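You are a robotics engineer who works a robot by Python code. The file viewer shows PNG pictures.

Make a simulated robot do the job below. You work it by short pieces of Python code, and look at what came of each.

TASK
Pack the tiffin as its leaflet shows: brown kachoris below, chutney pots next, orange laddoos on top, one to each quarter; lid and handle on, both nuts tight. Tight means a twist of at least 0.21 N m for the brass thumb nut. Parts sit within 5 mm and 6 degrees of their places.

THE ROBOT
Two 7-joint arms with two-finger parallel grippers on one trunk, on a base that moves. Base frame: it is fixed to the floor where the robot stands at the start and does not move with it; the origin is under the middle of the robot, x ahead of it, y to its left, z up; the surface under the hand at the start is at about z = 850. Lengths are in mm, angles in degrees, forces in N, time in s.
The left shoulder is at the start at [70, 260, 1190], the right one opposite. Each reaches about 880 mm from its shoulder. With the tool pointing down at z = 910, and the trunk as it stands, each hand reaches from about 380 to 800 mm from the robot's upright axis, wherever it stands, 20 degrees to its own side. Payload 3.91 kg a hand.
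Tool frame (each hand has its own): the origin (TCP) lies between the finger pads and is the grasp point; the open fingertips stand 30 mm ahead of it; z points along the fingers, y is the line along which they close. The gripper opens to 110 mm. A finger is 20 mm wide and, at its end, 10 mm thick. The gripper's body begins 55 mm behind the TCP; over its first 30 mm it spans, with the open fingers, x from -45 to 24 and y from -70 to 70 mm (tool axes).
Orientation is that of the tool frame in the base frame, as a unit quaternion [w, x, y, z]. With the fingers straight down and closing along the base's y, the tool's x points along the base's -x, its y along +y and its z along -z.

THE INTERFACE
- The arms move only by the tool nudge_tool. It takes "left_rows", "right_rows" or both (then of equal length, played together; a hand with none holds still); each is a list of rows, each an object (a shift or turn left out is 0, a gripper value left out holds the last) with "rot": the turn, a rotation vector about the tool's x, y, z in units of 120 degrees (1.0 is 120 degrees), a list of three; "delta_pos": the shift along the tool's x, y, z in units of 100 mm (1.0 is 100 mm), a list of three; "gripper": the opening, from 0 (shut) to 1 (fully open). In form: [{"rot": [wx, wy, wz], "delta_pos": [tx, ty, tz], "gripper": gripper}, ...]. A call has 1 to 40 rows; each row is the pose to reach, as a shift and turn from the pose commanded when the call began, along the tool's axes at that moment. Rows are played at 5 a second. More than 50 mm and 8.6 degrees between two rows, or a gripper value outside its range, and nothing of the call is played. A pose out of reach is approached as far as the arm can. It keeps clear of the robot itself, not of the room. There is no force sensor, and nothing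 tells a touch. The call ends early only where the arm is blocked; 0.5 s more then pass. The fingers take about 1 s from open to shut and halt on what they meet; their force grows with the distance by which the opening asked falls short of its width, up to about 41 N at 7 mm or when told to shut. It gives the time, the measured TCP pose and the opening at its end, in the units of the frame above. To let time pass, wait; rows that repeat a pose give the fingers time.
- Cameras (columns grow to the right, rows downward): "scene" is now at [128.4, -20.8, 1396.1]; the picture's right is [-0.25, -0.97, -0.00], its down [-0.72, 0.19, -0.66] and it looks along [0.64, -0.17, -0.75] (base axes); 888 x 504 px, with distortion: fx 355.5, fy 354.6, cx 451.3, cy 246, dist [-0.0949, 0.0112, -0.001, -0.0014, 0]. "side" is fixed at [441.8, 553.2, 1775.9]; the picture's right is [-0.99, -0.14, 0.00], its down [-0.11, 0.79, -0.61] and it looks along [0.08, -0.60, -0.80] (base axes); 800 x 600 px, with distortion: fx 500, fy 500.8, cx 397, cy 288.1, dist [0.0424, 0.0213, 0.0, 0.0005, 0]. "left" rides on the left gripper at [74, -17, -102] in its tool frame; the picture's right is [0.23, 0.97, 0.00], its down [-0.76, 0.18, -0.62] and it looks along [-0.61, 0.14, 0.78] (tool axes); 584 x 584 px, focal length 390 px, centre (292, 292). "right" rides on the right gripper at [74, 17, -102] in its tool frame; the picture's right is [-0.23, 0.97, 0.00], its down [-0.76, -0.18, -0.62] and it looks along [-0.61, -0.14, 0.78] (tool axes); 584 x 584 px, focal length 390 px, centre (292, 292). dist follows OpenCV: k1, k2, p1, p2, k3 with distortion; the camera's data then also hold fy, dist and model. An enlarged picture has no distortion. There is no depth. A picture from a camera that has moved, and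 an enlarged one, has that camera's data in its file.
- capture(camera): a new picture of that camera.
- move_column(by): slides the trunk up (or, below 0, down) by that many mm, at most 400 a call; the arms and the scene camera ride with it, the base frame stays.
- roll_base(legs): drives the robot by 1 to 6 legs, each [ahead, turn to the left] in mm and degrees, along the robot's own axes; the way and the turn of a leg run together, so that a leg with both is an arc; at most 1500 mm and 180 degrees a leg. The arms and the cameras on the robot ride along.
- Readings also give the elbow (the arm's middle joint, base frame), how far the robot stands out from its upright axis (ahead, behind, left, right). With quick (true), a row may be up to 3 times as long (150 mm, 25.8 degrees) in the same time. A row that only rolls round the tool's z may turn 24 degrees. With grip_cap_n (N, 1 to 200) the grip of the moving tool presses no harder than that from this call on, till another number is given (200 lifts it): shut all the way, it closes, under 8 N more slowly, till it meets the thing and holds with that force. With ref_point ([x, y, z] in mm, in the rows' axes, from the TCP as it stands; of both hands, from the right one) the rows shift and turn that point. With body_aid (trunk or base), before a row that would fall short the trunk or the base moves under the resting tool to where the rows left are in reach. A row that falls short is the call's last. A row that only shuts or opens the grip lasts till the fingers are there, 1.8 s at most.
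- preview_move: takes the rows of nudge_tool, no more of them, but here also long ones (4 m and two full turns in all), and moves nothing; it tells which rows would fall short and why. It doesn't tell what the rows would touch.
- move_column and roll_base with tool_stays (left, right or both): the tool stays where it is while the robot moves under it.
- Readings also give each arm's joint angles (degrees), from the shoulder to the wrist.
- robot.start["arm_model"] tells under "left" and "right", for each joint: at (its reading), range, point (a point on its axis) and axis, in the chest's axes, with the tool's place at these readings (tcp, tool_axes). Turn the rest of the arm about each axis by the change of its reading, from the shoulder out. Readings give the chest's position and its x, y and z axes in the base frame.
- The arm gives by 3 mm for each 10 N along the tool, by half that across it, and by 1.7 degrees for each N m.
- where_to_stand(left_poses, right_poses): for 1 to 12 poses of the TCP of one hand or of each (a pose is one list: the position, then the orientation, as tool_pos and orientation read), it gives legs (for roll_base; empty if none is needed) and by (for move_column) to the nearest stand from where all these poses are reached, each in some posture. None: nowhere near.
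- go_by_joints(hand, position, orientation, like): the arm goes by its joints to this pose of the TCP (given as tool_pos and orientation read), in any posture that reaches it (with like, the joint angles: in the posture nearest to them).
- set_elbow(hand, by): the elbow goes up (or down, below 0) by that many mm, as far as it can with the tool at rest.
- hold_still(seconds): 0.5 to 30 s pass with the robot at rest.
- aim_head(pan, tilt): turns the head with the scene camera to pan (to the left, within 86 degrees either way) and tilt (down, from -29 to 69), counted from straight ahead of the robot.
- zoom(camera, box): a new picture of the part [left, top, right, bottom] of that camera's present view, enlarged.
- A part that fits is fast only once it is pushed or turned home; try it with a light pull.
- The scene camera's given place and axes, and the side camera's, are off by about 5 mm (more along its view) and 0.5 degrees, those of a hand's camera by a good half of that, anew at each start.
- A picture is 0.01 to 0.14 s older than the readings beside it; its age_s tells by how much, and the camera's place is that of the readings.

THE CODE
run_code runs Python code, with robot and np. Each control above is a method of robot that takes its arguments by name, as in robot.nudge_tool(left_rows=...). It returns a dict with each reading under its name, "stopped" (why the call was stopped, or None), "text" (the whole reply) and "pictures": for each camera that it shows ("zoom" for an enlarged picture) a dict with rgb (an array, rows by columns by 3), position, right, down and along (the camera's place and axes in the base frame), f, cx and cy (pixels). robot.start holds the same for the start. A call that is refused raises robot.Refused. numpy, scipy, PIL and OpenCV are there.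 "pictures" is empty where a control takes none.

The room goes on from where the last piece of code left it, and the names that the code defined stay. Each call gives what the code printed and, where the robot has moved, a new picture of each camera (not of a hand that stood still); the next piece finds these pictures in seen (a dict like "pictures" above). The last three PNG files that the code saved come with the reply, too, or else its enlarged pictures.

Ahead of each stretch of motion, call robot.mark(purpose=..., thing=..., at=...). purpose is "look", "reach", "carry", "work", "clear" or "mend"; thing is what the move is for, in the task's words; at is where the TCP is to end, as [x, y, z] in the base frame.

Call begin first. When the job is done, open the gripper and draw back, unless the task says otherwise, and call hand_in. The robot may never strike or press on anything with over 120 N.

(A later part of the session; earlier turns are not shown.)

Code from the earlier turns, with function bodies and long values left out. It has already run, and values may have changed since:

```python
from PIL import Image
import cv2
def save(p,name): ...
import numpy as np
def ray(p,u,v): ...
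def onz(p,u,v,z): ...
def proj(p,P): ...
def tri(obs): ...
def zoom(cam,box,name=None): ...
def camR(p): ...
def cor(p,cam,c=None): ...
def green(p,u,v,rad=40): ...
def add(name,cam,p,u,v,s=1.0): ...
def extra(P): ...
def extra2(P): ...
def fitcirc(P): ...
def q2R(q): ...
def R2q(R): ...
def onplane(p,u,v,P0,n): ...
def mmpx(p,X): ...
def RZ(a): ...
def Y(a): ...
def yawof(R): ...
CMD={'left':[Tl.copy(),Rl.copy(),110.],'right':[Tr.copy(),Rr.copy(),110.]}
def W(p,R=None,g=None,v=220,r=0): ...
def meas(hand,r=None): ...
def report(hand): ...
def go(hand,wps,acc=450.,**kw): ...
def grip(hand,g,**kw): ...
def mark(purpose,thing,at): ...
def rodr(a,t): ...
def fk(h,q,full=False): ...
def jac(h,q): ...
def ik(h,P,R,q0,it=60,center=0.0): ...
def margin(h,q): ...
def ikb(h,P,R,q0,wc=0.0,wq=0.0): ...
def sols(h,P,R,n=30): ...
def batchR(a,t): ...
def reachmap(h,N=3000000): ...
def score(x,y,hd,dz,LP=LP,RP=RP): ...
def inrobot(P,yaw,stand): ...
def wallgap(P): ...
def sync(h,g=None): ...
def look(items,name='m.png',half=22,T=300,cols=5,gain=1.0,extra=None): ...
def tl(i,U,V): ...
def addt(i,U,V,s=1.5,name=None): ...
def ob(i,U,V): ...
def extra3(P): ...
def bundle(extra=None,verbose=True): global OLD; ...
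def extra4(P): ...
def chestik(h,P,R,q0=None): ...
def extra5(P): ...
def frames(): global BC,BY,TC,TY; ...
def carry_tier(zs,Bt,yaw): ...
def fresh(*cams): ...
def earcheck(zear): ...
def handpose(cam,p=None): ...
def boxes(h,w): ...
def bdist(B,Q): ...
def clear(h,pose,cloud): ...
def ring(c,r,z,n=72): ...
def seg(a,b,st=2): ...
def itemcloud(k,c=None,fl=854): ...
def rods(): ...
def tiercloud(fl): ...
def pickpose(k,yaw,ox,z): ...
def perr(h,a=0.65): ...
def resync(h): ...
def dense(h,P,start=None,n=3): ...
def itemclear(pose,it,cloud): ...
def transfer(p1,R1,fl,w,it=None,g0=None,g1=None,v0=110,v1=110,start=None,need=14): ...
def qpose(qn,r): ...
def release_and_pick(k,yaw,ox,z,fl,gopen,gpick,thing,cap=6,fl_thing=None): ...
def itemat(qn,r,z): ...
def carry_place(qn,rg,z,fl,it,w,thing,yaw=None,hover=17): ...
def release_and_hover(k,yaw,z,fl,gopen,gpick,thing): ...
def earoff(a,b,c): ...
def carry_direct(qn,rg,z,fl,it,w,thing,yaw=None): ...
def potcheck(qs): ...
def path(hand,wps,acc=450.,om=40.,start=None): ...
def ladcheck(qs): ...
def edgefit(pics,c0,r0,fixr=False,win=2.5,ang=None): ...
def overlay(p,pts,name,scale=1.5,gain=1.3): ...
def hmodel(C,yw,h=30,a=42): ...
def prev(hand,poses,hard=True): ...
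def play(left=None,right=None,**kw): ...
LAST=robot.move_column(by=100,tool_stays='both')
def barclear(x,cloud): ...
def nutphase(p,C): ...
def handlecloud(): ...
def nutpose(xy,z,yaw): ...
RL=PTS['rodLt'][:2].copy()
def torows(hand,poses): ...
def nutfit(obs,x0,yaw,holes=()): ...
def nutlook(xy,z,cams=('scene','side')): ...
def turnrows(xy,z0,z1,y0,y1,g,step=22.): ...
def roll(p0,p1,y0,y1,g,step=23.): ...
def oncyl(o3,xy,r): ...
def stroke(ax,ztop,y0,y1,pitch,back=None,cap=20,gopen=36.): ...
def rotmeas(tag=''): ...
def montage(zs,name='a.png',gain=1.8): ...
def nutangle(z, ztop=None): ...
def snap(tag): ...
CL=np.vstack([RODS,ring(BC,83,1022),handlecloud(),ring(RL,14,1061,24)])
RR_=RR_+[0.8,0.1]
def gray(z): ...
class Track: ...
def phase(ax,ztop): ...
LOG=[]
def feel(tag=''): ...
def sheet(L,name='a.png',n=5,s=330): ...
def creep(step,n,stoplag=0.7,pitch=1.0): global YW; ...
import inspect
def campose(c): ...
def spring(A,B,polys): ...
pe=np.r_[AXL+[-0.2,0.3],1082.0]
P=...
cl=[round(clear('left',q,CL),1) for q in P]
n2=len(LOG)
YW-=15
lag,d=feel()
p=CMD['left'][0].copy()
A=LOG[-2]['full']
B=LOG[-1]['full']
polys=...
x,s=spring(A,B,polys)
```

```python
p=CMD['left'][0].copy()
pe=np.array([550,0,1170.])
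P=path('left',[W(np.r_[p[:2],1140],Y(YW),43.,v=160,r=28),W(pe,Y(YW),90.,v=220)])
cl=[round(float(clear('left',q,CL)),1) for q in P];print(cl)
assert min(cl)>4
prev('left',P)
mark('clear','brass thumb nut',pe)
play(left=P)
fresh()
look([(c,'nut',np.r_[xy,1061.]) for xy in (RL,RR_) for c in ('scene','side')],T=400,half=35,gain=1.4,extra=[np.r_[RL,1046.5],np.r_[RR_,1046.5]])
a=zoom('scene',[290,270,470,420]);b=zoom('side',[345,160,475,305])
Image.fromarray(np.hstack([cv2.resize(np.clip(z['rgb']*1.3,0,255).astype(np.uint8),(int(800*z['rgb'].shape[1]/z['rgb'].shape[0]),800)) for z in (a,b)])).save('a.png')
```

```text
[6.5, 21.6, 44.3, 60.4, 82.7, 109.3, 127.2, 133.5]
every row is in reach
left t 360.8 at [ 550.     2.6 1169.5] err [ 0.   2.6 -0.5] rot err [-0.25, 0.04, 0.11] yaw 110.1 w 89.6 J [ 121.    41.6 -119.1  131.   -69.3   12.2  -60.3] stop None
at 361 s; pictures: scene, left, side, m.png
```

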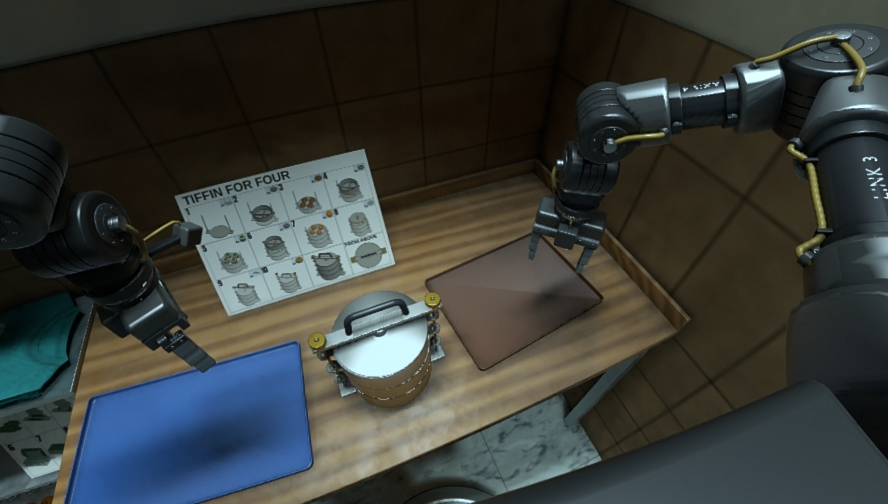

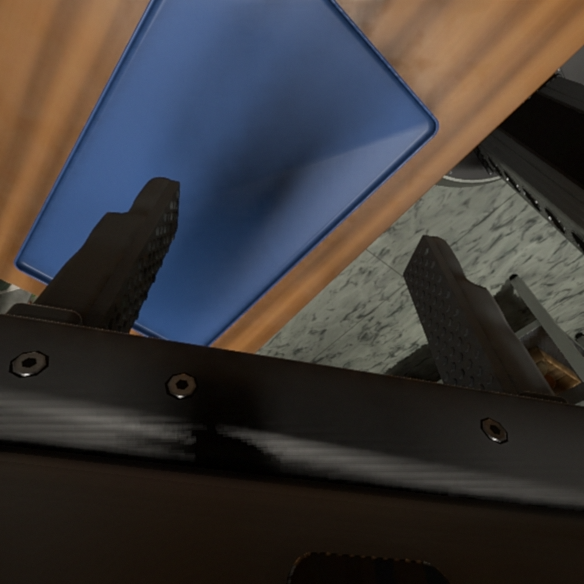

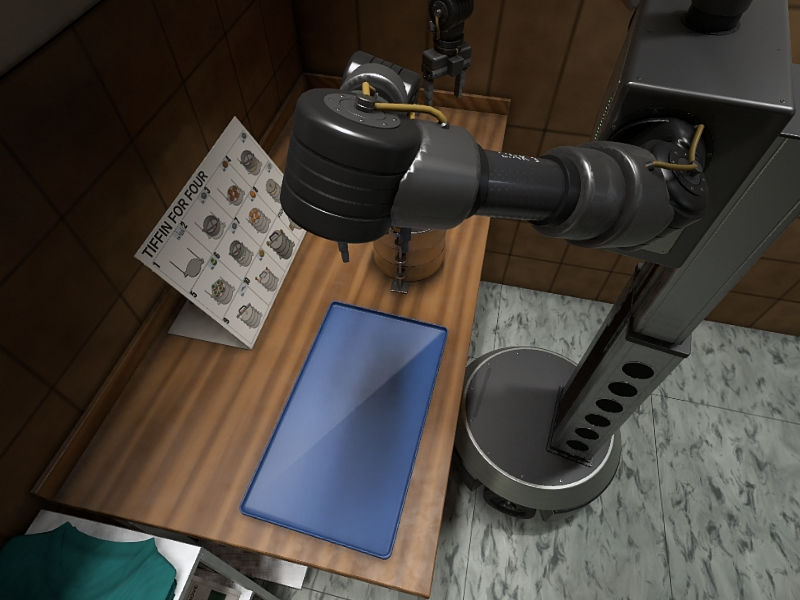

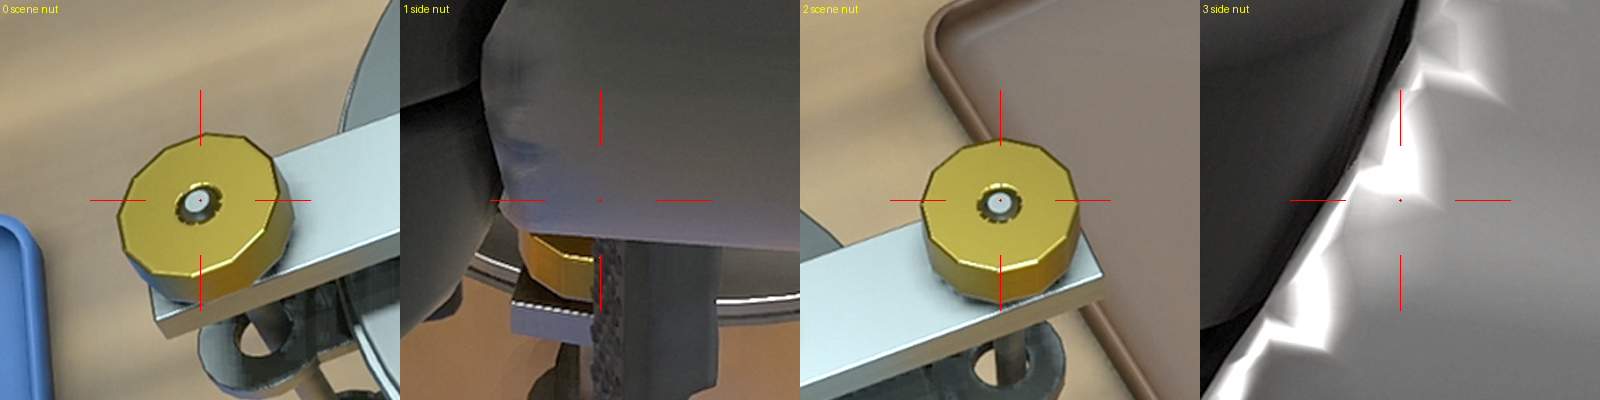

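View /a.png

```text
The path /a.png does not exist. Please provide a valid path.
```

```python
a=zoom('scene',[290,270,470,420]);b=zoom('scene',[165,140,410,325])
Image.fromarray(np.hstack([cv2.resize(np.clip(z['rgb']*1.25,0,255).astype(np.uint8),(int(750*z['rgb'].shape[1]/z['rgb'].shape[0]),750)) for z in (a,b)])).save('final.png')
```

```text
at 361 s; pictures: none, as the robot has not moved
```

```python
import os
print(os.getcwd(), os.path.exists('final.png'))
a=robot.zoom(camera='scene',box=[290,270,470,420])['pictures']['zoom'];b=robot.zoom(camera='scene',box=[165,140,410,325])['pictures']['zoom']
im=np.hstack([cv2.resize(np.clip(z['rgb']*1.25,0,255).astype(np.uint8),(int(700*z['rgb'].shape[1]/z['rgb'].shape[0]),700)) for z in (a,b)])
print(im.shape)
Image.fromarray(im).save('a.png')
```

```text
/workdir/runs/start0 True
(700, 2460, 3)
at 361 s; pictures: none, as the robot has not moved
```

View /workdir/runs/start0/final.png

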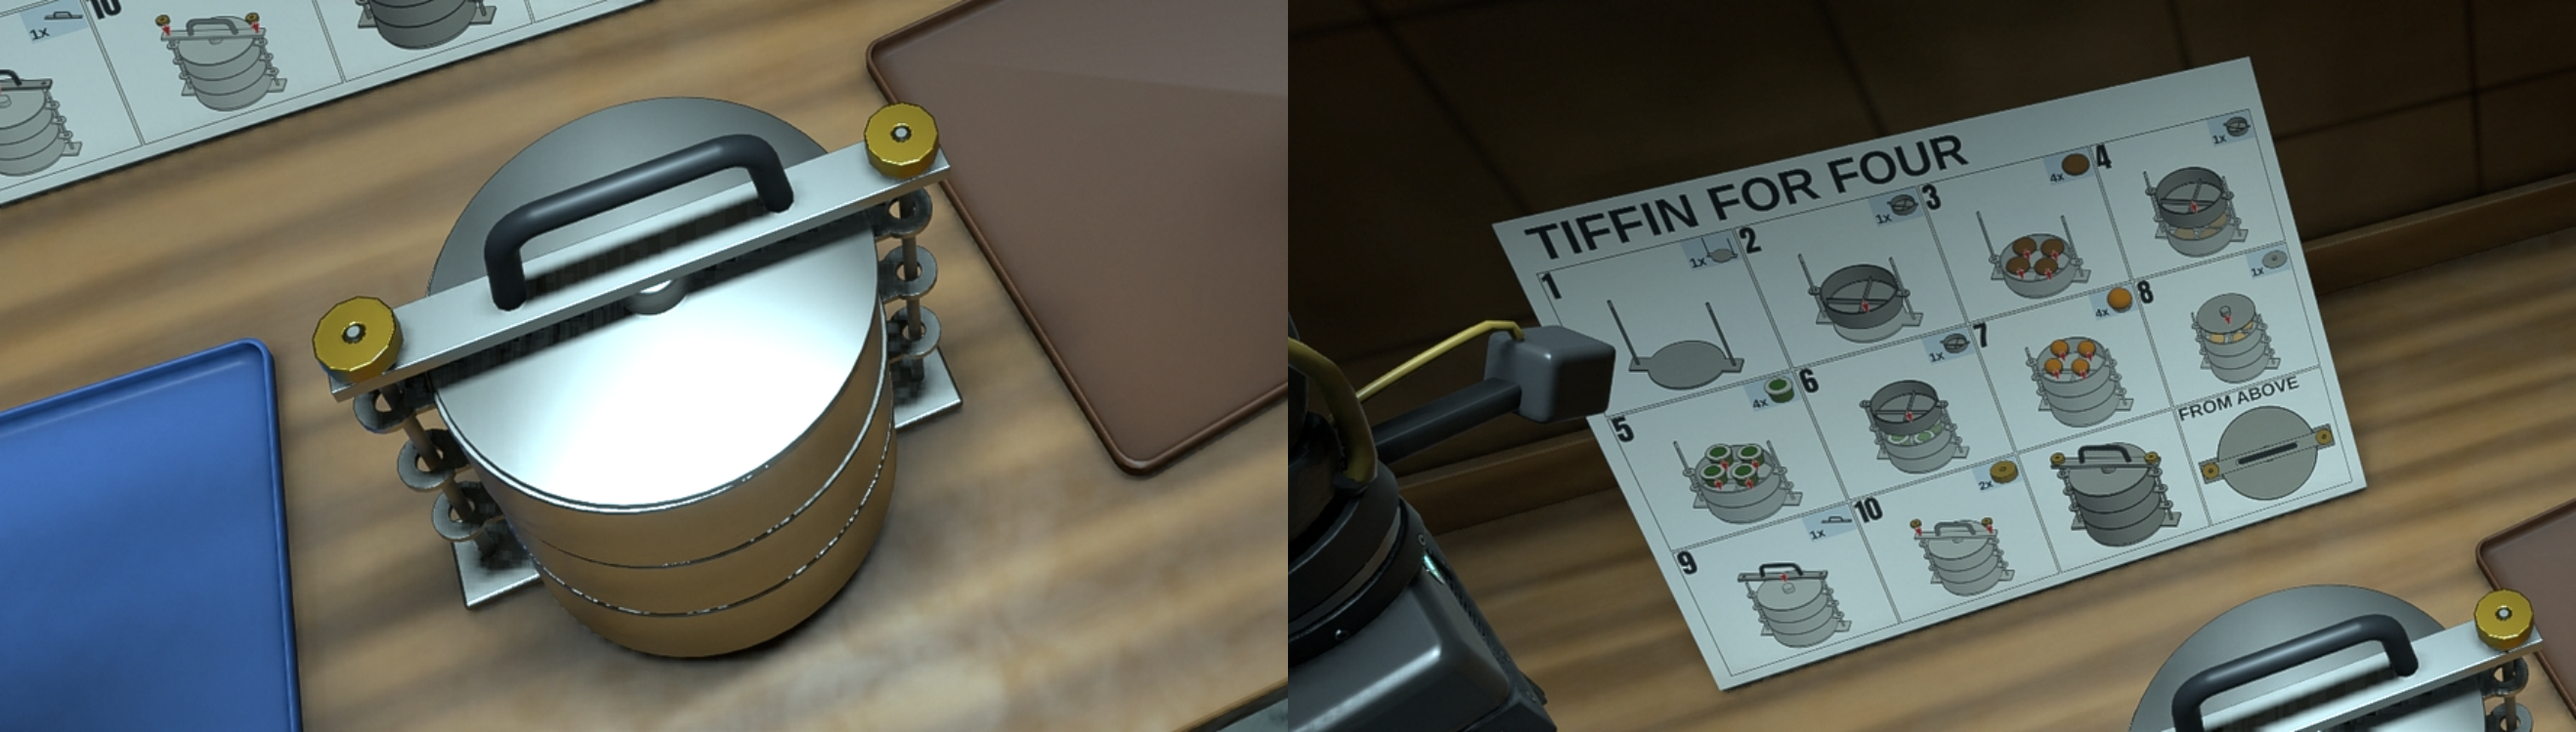

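Request:
hand_in()

```text
Handed in.
```

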